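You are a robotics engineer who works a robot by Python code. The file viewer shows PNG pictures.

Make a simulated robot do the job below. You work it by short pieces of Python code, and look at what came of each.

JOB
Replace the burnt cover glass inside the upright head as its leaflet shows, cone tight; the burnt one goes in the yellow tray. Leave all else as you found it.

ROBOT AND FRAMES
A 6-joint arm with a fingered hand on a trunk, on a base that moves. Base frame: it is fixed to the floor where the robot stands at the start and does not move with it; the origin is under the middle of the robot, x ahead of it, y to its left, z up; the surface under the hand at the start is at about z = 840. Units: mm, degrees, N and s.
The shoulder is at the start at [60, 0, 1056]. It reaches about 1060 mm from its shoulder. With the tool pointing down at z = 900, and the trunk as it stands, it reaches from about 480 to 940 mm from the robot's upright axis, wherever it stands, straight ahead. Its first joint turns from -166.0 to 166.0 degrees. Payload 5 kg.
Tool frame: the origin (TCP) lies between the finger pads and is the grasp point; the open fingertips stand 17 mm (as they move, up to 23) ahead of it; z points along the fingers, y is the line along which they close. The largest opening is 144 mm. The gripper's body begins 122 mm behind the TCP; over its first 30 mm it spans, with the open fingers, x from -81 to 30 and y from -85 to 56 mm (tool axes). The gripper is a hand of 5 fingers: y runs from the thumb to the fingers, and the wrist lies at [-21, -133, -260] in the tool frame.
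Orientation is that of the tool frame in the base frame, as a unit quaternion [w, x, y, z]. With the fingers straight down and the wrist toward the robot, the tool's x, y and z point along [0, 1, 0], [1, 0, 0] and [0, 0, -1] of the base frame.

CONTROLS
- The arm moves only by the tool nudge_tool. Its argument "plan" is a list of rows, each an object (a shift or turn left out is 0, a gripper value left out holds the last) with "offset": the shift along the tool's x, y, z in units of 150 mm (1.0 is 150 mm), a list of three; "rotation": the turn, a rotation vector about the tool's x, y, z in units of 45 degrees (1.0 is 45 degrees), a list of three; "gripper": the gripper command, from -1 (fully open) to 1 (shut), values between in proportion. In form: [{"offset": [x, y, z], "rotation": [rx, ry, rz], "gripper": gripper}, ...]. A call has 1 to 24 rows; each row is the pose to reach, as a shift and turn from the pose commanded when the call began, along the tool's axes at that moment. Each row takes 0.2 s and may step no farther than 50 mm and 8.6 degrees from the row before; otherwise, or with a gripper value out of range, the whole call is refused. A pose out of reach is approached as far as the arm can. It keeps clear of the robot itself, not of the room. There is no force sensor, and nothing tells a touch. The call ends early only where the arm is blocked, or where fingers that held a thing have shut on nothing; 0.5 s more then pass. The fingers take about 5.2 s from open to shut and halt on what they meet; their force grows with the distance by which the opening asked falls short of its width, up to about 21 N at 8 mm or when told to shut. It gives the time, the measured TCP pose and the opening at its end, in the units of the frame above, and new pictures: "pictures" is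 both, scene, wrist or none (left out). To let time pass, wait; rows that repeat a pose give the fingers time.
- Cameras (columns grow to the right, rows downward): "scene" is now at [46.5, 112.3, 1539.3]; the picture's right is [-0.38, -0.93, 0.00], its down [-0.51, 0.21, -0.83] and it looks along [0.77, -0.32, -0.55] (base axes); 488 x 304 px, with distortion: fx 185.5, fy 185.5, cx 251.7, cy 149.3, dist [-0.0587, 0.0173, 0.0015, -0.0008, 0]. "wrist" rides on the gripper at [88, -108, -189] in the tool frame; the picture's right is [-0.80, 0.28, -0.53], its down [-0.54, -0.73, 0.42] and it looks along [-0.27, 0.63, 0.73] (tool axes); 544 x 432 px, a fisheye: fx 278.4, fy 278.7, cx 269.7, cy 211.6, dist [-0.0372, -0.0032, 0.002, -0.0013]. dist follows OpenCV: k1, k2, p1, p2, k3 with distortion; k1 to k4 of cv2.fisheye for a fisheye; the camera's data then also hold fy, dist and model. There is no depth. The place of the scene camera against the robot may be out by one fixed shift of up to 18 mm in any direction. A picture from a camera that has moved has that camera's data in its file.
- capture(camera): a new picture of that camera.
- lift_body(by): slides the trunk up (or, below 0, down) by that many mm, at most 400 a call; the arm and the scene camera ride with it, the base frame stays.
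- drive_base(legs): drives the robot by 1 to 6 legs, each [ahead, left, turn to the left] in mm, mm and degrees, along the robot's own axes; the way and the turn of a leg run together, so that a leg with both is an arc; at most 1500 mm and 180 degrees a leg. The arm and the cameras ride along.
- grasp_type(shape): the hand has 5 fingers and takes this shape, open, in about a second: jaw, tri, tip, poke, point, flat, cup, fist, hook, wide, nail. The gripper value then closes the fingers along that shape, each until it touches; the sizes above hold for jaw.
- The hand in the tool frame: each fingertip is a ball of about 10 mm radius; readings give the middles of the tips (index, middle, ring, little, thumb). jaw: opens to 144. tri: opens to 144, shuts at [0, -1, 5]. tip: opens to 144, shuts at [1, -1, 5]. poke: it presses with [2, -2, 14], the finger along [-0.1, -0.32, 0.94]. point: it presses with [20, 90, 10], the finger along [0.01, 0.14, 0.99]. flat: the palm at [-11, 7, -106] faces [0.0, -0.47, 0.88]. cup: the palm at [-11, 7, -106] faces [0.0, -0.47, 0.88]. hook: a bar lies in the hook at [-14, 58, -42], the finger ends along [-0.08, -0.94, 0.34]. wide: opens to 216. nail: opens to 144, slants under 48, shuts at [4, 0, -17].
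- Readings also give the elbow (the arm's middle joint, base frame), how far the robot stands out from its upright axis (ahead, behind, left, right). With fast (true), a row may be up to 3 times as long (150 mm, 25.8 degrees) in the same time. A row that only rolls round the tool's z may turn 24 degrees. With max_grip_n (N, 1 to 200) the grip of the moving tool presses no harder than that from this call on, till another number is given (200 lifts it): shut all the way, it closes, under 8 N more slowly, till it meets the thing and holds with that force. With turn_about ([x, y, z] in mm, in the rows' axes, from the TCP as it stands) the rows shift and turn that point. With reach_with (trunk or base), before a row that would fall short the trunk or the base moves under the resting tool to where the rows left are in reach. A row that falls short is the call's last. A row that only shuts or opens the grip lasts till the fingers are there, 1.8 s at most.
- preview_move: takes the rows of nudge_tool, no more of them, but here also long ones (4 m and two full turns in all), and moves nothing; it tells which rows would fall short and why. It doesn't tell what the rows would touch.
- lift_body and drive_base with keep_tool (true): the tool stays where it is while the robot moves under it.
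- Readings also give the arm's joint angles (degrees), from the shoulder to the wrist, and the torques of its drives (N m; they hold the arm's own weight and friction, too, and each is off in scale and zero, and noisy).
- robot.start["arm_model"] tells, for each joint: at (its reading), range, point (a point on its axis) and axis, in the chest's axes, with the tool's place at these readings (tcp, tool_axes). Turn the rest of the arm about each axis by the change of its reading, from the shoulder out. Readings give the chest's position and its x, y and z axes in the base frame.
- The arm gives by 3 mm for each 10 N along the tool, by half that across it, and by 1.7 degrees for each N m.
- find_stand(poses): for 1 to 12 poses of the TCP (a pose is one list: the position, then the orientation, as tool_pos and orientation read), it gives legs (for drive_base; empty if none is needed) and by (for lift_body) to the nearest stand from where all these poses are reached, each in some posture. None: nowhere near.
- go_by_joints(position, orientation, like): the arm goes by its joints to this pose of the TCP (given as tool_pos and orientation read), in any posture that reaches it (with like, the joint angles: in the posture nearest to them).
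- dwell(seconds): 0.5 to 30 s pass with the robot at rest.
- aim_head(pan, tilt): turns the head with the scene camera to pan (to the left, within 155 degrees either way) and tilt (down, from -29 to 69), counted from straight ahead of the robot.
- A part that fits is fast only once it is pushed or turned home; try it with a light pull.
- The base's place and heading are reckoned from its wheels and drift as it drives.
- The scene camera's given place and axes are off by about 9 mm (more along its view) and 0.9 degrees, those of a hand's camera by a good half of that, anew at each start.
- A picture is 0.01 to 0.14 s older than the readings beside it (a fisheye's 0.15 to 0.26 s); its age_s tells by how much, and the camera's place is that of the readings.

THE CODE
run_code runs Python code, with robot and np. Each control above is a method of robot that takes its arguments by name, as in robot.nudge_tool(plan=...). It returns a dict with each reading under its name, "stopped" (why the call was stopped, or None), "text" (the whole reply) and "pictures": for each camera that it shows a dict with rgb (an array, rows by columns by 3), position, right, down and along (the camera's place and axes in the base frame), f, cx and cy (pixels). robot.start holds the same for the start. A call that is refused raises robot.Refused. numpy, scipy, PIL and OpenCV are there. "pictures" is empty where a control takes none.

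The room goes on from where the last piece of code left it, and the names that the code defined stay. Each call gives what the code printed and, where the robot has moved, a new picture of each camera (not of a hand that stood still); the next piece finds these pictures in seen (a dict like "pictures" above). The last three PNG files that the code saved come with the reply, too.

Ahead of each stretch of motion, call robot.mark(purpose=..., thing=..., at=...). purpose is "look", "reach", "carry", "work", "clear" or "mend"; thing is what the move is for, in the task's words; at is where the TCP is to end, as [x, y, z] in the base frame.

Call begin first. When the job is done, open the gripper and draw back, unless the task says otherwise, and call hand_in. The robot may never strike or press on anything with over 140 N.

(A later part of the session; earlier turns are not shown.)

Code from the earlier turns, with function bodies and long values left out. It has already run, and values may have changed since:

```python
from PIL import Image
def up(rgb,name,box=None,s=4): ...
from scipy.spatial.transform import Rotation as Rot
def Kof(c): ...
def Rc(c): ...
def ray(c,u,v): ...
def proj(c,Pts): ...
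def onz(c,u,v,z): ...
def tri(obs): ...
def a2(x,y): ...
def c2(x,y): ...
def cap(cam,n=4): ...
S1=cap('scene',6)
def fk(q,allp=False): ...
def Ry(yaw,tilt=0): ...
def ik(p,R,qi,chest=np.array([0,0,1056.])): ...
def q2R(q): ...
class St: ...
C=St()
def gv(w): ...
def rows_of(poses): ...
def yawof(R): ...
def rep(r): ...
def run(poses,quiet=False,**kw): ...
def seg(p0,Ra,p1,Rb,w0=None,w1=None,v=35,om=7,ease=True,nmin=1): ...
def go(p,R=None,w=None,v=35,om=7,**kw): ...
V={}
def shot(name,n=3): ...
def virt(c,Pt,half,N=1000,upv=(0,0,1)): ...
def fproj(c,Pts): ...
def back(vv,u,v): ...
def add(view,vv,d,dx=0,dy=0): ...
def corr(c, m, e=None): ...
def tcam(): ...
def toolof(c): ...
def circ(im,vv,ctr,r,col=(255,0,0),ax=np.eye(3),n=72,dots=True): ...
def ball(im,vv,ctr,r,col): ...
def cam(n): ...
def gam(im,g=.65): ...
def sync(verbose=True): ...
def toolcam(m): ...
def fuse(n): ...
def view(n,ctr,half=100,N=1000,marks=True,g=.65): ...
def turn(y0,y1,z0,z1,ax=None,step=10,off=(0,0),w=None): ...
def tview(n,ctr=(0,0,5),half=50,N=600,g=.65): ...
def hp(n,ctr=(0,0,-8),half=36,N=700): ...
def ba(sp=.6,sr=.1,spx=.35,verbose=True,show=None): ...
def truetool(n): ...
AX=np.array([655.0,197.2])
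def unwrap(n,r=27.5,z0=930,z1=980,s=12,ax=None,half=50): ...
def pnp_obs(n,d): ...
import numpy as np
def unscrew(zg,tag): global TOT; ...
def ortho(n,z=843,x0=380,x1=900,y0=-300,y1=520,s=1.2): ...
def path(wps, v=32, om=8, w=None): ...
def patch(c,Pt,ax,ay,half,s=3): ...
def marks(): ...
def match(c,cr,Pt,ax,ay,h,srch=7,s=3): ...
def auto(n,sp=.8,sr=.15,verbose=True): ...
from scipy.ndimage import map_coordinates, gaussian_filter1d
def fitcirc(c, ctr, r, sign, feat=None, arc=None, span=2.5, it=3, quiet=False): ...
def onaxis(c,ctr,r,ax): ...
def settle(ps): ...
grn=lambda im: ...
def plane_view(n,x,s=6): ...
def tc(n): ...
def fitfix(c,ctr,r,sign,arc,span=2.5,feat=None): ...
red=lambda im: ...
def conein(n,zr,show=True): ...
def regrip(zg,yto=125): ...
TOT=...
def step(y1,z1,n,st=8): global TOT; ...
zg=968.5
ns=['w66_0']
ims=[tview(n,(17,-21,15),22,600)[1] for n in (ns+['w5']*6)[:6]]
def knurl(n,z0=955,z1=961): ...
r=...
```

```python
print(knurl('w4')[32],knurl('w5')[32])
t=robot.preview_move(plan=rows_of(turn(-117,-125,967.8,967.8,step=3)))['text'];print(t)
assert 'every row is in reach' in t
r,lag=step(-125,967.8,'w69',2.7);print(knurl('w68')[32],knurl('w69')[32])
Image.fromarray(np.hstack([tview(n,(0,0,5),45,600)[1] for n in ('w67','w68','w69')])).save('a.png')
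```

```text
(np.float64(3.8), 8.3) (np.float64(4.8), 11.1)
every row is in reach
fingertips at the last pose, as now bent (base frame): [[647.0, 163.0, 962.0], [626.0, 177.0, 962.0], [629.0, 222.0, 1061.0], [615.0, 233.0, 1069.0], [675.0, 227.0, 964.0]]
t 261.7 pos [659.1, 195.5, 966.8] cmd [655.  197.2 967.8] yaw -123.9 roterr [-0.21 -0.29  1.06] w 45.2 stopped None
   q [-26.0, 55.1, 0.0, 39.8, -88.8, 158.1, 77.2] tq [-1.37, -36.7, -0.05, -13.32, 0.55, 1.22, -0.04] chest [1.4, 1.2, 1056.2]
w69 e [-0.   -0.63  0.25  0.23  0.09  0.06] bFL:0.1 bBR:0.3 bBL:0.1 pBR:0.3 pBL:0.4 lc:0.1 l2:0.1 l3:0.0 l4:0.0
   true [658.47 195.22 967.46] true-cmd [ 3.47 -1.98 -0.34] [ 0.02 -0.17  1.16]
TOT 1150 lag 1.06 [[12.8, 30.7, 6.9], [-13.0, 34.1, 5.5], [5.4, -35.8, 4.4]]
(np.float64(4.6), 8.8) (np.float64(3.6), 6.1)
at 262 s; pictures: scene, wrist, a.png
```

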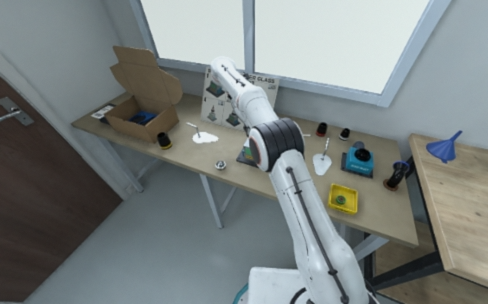

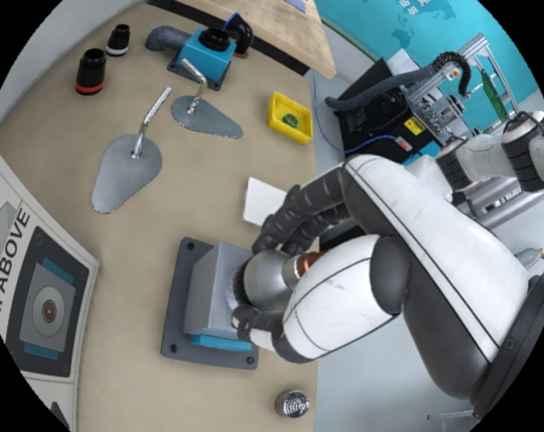

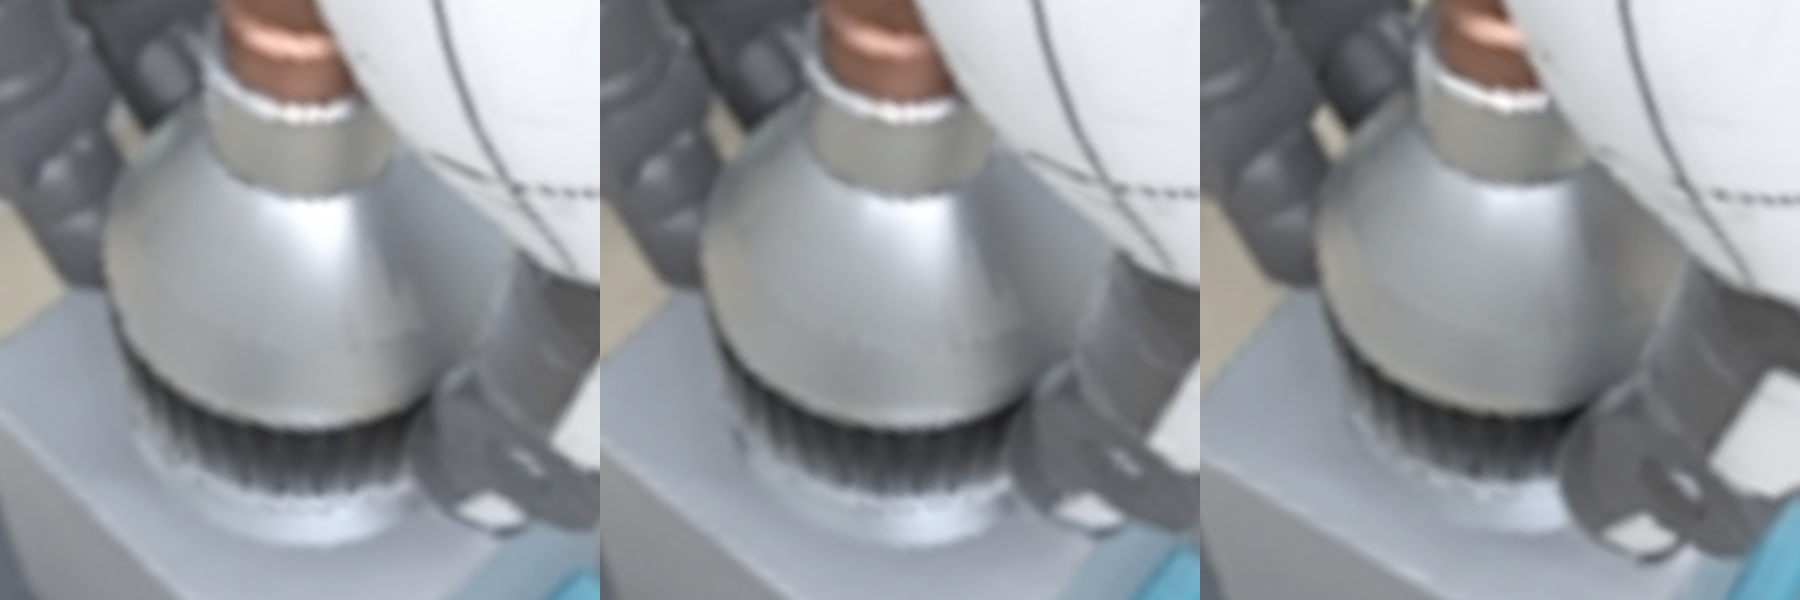

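```python
robot.mark(purpose="reach",thing="cone",at=[*AX,967])
r=run([(C.p,C.R,76)]*2);assert r['width']>68
shot('w70',4);auto('w70');print(knurl('w70')[32])
r=run(turn(-125,-85,967.8,967,step=10),quiet=True)
robot.mark(purpose="work",thing="cone",at=[*AX,967])
r=run([(C.p,C.R,0)]*2);print(np.array(r['fingertips'])[[0,1,4]].tolist())
shot('w71',4);auto('w71',2,1);print(knurl('w71')[32])
r,lag=step(-91,967,'w72',2);print(knurl('w72')[32])
if abs(r['fingertips'][4][0])<3:
    r,lag=step(-96,967,'w73',2);print(knurl('w73')[32])
Image.fromarray(np.hstack([tview(n,(0,0,5),45,600)[1] for n in ('w71','w72','w73') if n in V])).save('a.png')
```

```text
t 263.6 pos [656.1, 195.8, 968.8] cmd [655.  197.2 967.8] yaw -124.8 roterr [-0.14 -0.07  0.2 ] w 77.9 stopped None
   q [-25.9, 55.3, 0.0, 39.7, -89.7, 159.8, 76.7] tq [1.77, -34.98, 0.44, -12.35, -0.8, -0.58, -0.15] chest [1.3, 1.3, 1054.8]
w70 e [-0.07 -0.35  0.85  0.08  0.02 -0.1 ] bBR:0.1 bBL:0.1 pFR:1.8 pBR:0.4 pBL:0.3 lc:0.0 l2:0.1 l3:0.0 l4:0.1
   true [655.37 196.86 967.38] true-cmd [ 0.37 -0.34 -0.42] [-0.08 -0.06 -0.01]
(np.float64(4.3), 7.7)
t 267.4 pos [655.3, 196.4, 966.3] cmd [655.  197.2 967. ] yaw -85.0 roterr [-0.    0.11  0.04] w 47.7 stopped None
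   q [-30.2, 37.5, 0.0, 69.8, -68.6, 110.2, 84.5] tq [1.89, -31.41, 0.04, -12.8, -1.84, -0.42, -0.17] chest [1.1, 1.4, 1054.8]
[[11.5, 33.1, 5.5], [-13.1, 33.0, 4.2], [0.2, -36.6, 4.1]]
w71 e [ 0.99 -0.19  0.1  -0.05 -0.02 -0.2 ] bFL:0.2 bBR:0.4 bBL:0.1 lc:0.1 l1:0.1 l2:0.1 l3:0.1 l4:0.1
   true [655.09 197.46 966.64] true-cmd [ 0.09  0.26 -0.36] [-0.16  0.23 -0.18]
(np.float64(1.0), 2.7)
t 268.8 pos [655.2, 197.3, 966.3] cmd [655.  197.2 967. ] yaw -90.1 roterr [0.   0.11 0.89] w 46.5 stopped None
   q [-29.9, 39.7, 0.0, 66.3, -69.7, 115.3, 85.2] tq [0.84, -32.22, 0.05, -11.87, -1.02, 0.56, -0.1] chest [1.4, 1.3, 1054.8]
w72 e [-0.59  0.21 -0.91 -0.01 -0.03 -0.17] bFL:0.0 bBR:0.1 bBL:0.1 lc:0.1 l2:0.1 l3:0.1 l4:0.1
   true [655.82 197.38 966.5 ] true-cmd [ 0.82  0.18 -0.5 ] [-0.08 -0.02  0.68]
TOT 1156 lag 0.89 [[13.3, 31.9, 5.1], [-11.4, 32.7, 5.9], [-2.5, -36.3, 4.0]]
(np.float64(2.3), 4.1)
t 270.1 pos [655.1, 197.3, 966.2] cmd [655.  197.2 967. ] yaw -94.9 roterr [-0.23  0.01  1.07] w 46.2 stopped None
   q [-29.6, 41.7, 0.0, 63.0, -71.1, 120.1, 85.5] tq [2.24, -33.12, -0.63, -12.66, -0.88, 0.47, 0.26] chest [1.3, 1.2, 1054.8]
w73 e [-0.42 -0.31 -0.39 -0.01 -0.12 -0.  ] bFL:0.1 bBR:0.1 bBL:0.1 lc:0.0 l2:0.0 l3:0.1 l4:0.0
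   true [655.68 197.25 966.45] true-cmd [ 0.68  0.05 -0.55] [-0.2  -0.06  1.14]
TOT 1161 lag 1.07 [[13.3, 31.9, 5.1], [-11.4, 32.7, 5.9], [-4.4, -36.1, 4.6]]
(np.float64(2.0), 3.9)
at 270 s; pictures: scene, wrist, a.png
```

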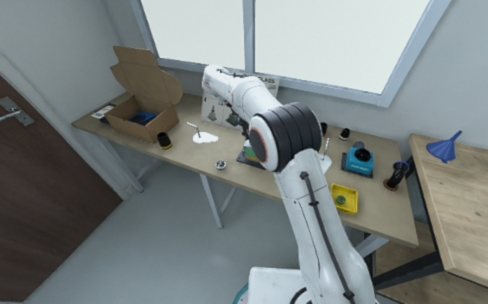

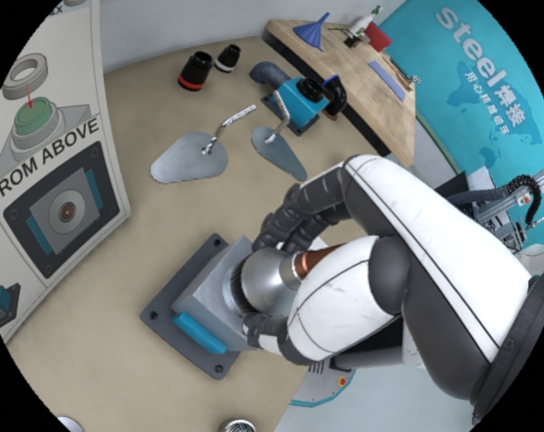

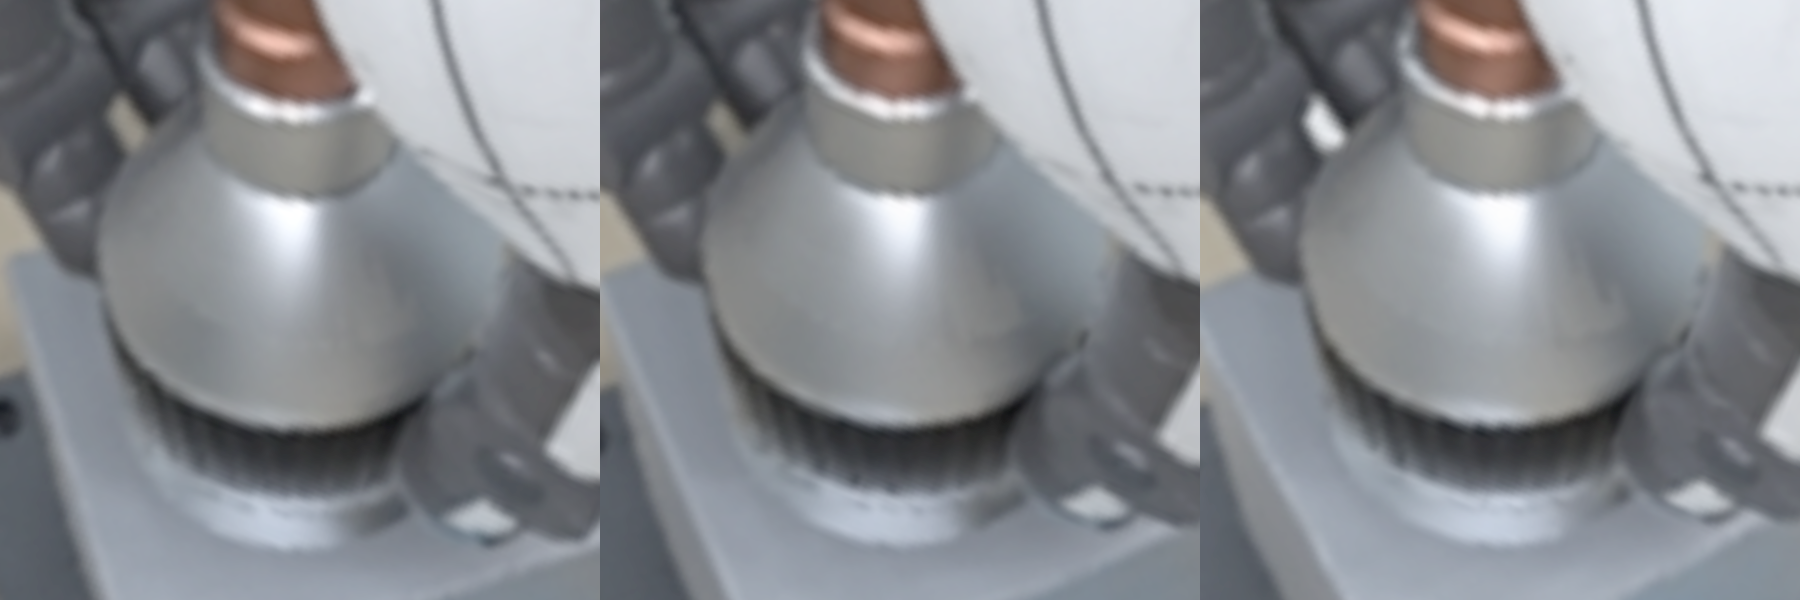

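```python
robot.mark(purpose="clear",thing="cone",at=[540,60,1140])
r=run([(C.p,C.R,85)]*2);assert r['width']>75
ps=path([(*AX,1030,-88),(*AX,1092,-78),(620,160,1130,-55),(540,60,1140,-25)],v=28,w=142)
t=robot.preview_move(plan=rows_of(ps))['text'];assert 'every row is in reach' in t
r=run(ps+[ps[-1]]*2)
shot('w74',6);auto('w74',1.5,.3)
vv,im=view('w74',[*AX,960],120,800);vv1,im1=view('w1',[*AX,960],120,800)
Image.fromarray(np.hstack([im1,im])).save('a.png')
S2=cap('scene',6)
a=Image.fromarray(np.vstack([S1['rgb'][60:250,60:440],S2['rgb'][60:250,60:440]]));a.resize((1330,1330),Image.BICUBIC).save('b.png')
```

```text
t 271.9 pos [654.8, 197.7, 966.5] cmd [655.  197.2 967. ] yaw -96.0 roterr [-0.11  0.12  0.04] w 86.1 stopped None
   q [-29.4, 42.0, 0.0, 62.5, -71.3, 121.2, 85.6] tq [0.9, -31.81, 0.02, -12.64, -1.5, -0.35, -0.25] chest [1.2, 1.3, 1054.8]
t 276.3 pos [541.2, 58.6, 1140.3] cmd [ 540.   60. 1140.] yaw -25.2 roterr [ 0.04  0.16 -0.16] w 136.9 stopped None
   q [-15.3, -14.2, 0.0, 110.8, -46.0, 66.8, 32.0] tq [1.93, -14.11, 0.09, -17.16, -1.09, -1.78, -0.14] chest [1.1, 0.9, 1055.5]
w74 e [-0.2  -1.11  0.67  0.08  0.09 -0.01] bFL:0.2 bFR:0.1 bBR:0.1 pFL:0.0 pFR:0.2 pBR:0.1 pBL:0.2 lc:0.0 l1:0.1 l2:0.1 l3:0.1 l4:0.1 s1:0.1 s2:0.1 s3:0.1 s4:0.1
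   true [ 540.33   59.21 1139.78] true-cmd [ 0.33 -0.79 -0.22] [ 0.06  0.08 -0.13]
at 279 s; pictures: scene, wrist, a.png, b.png
```

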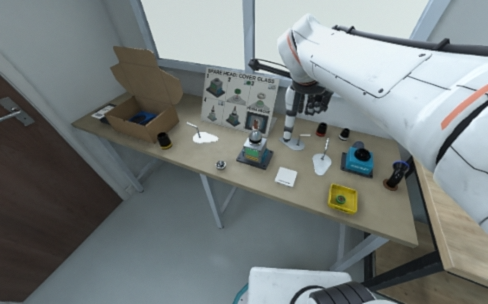

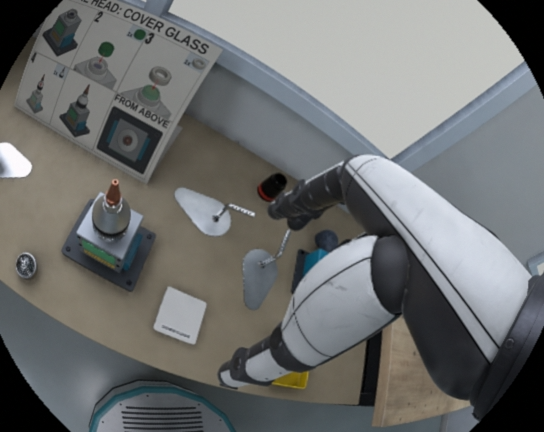

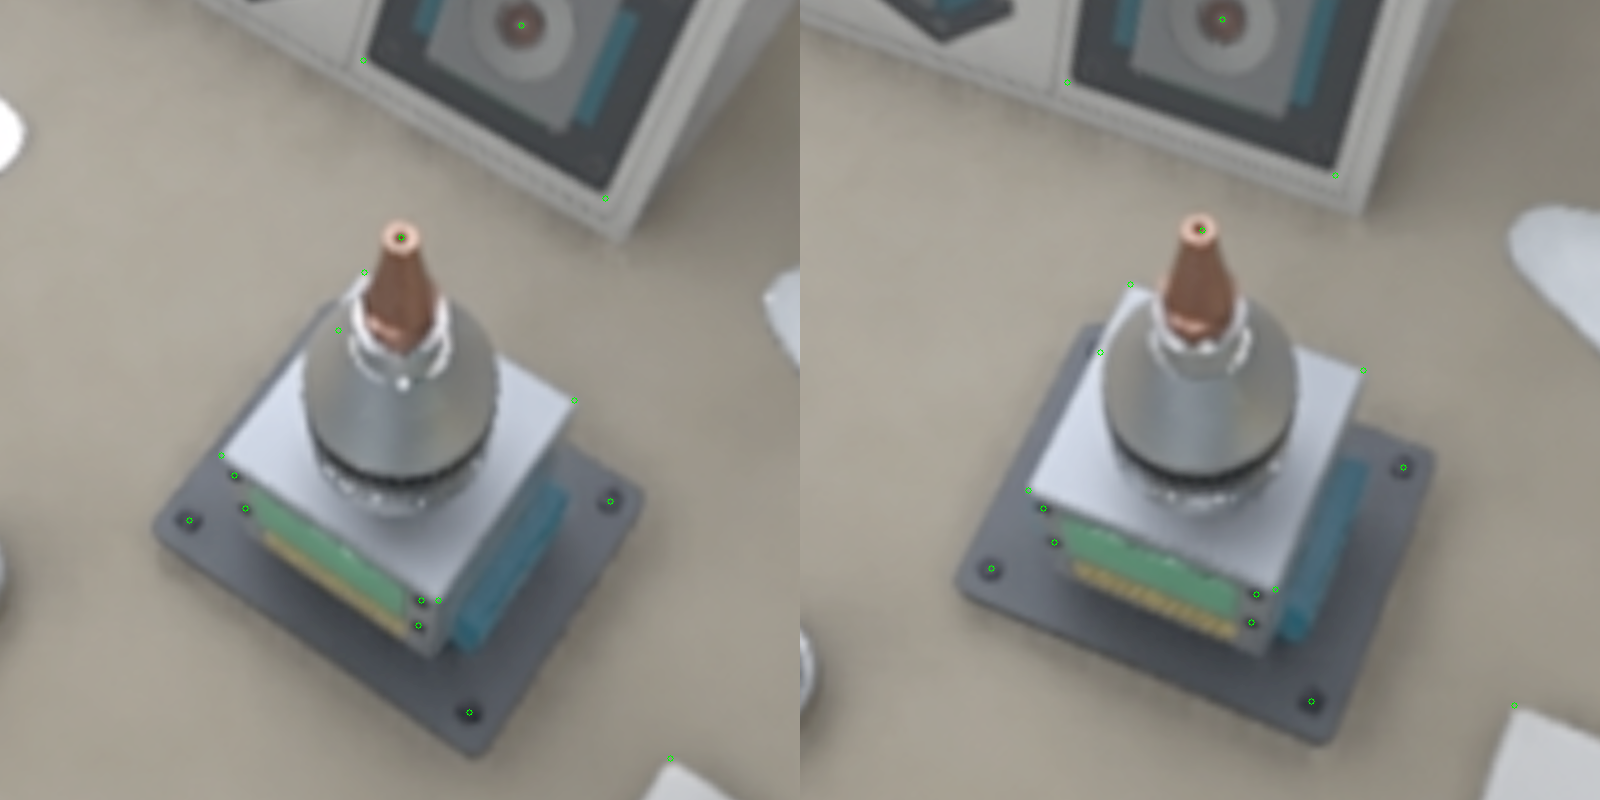

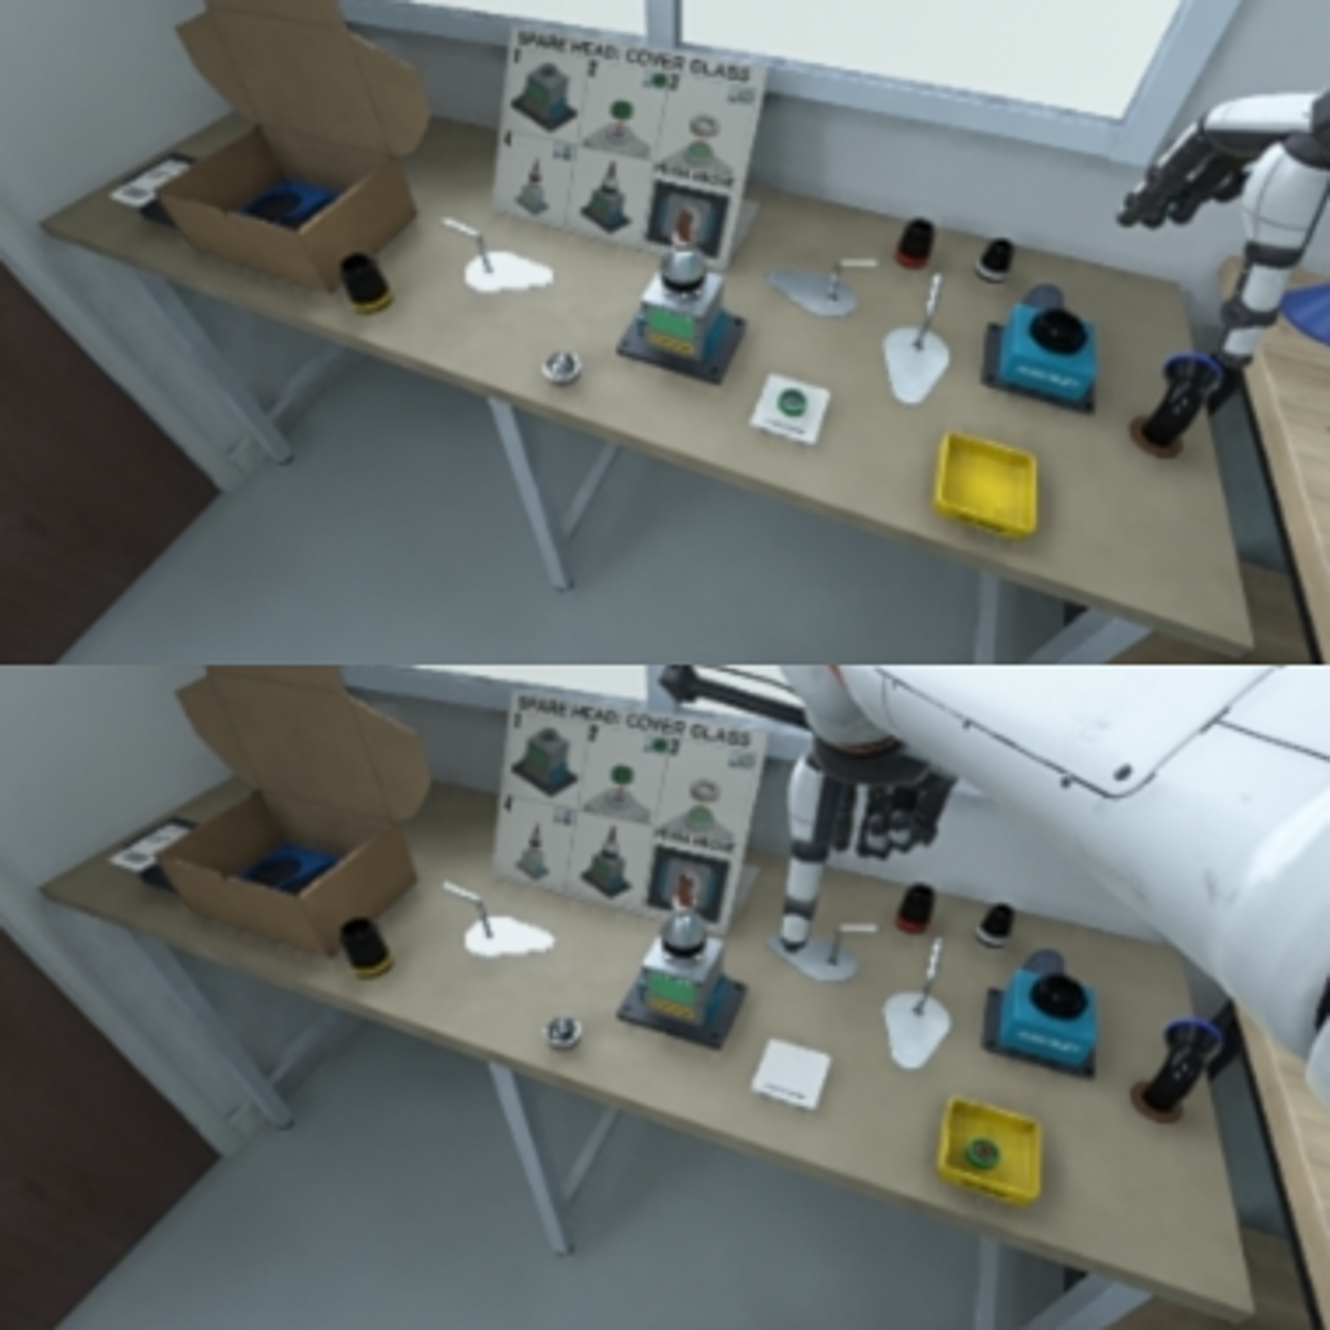

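Request:
hand_in()

```text
Handed in.
```

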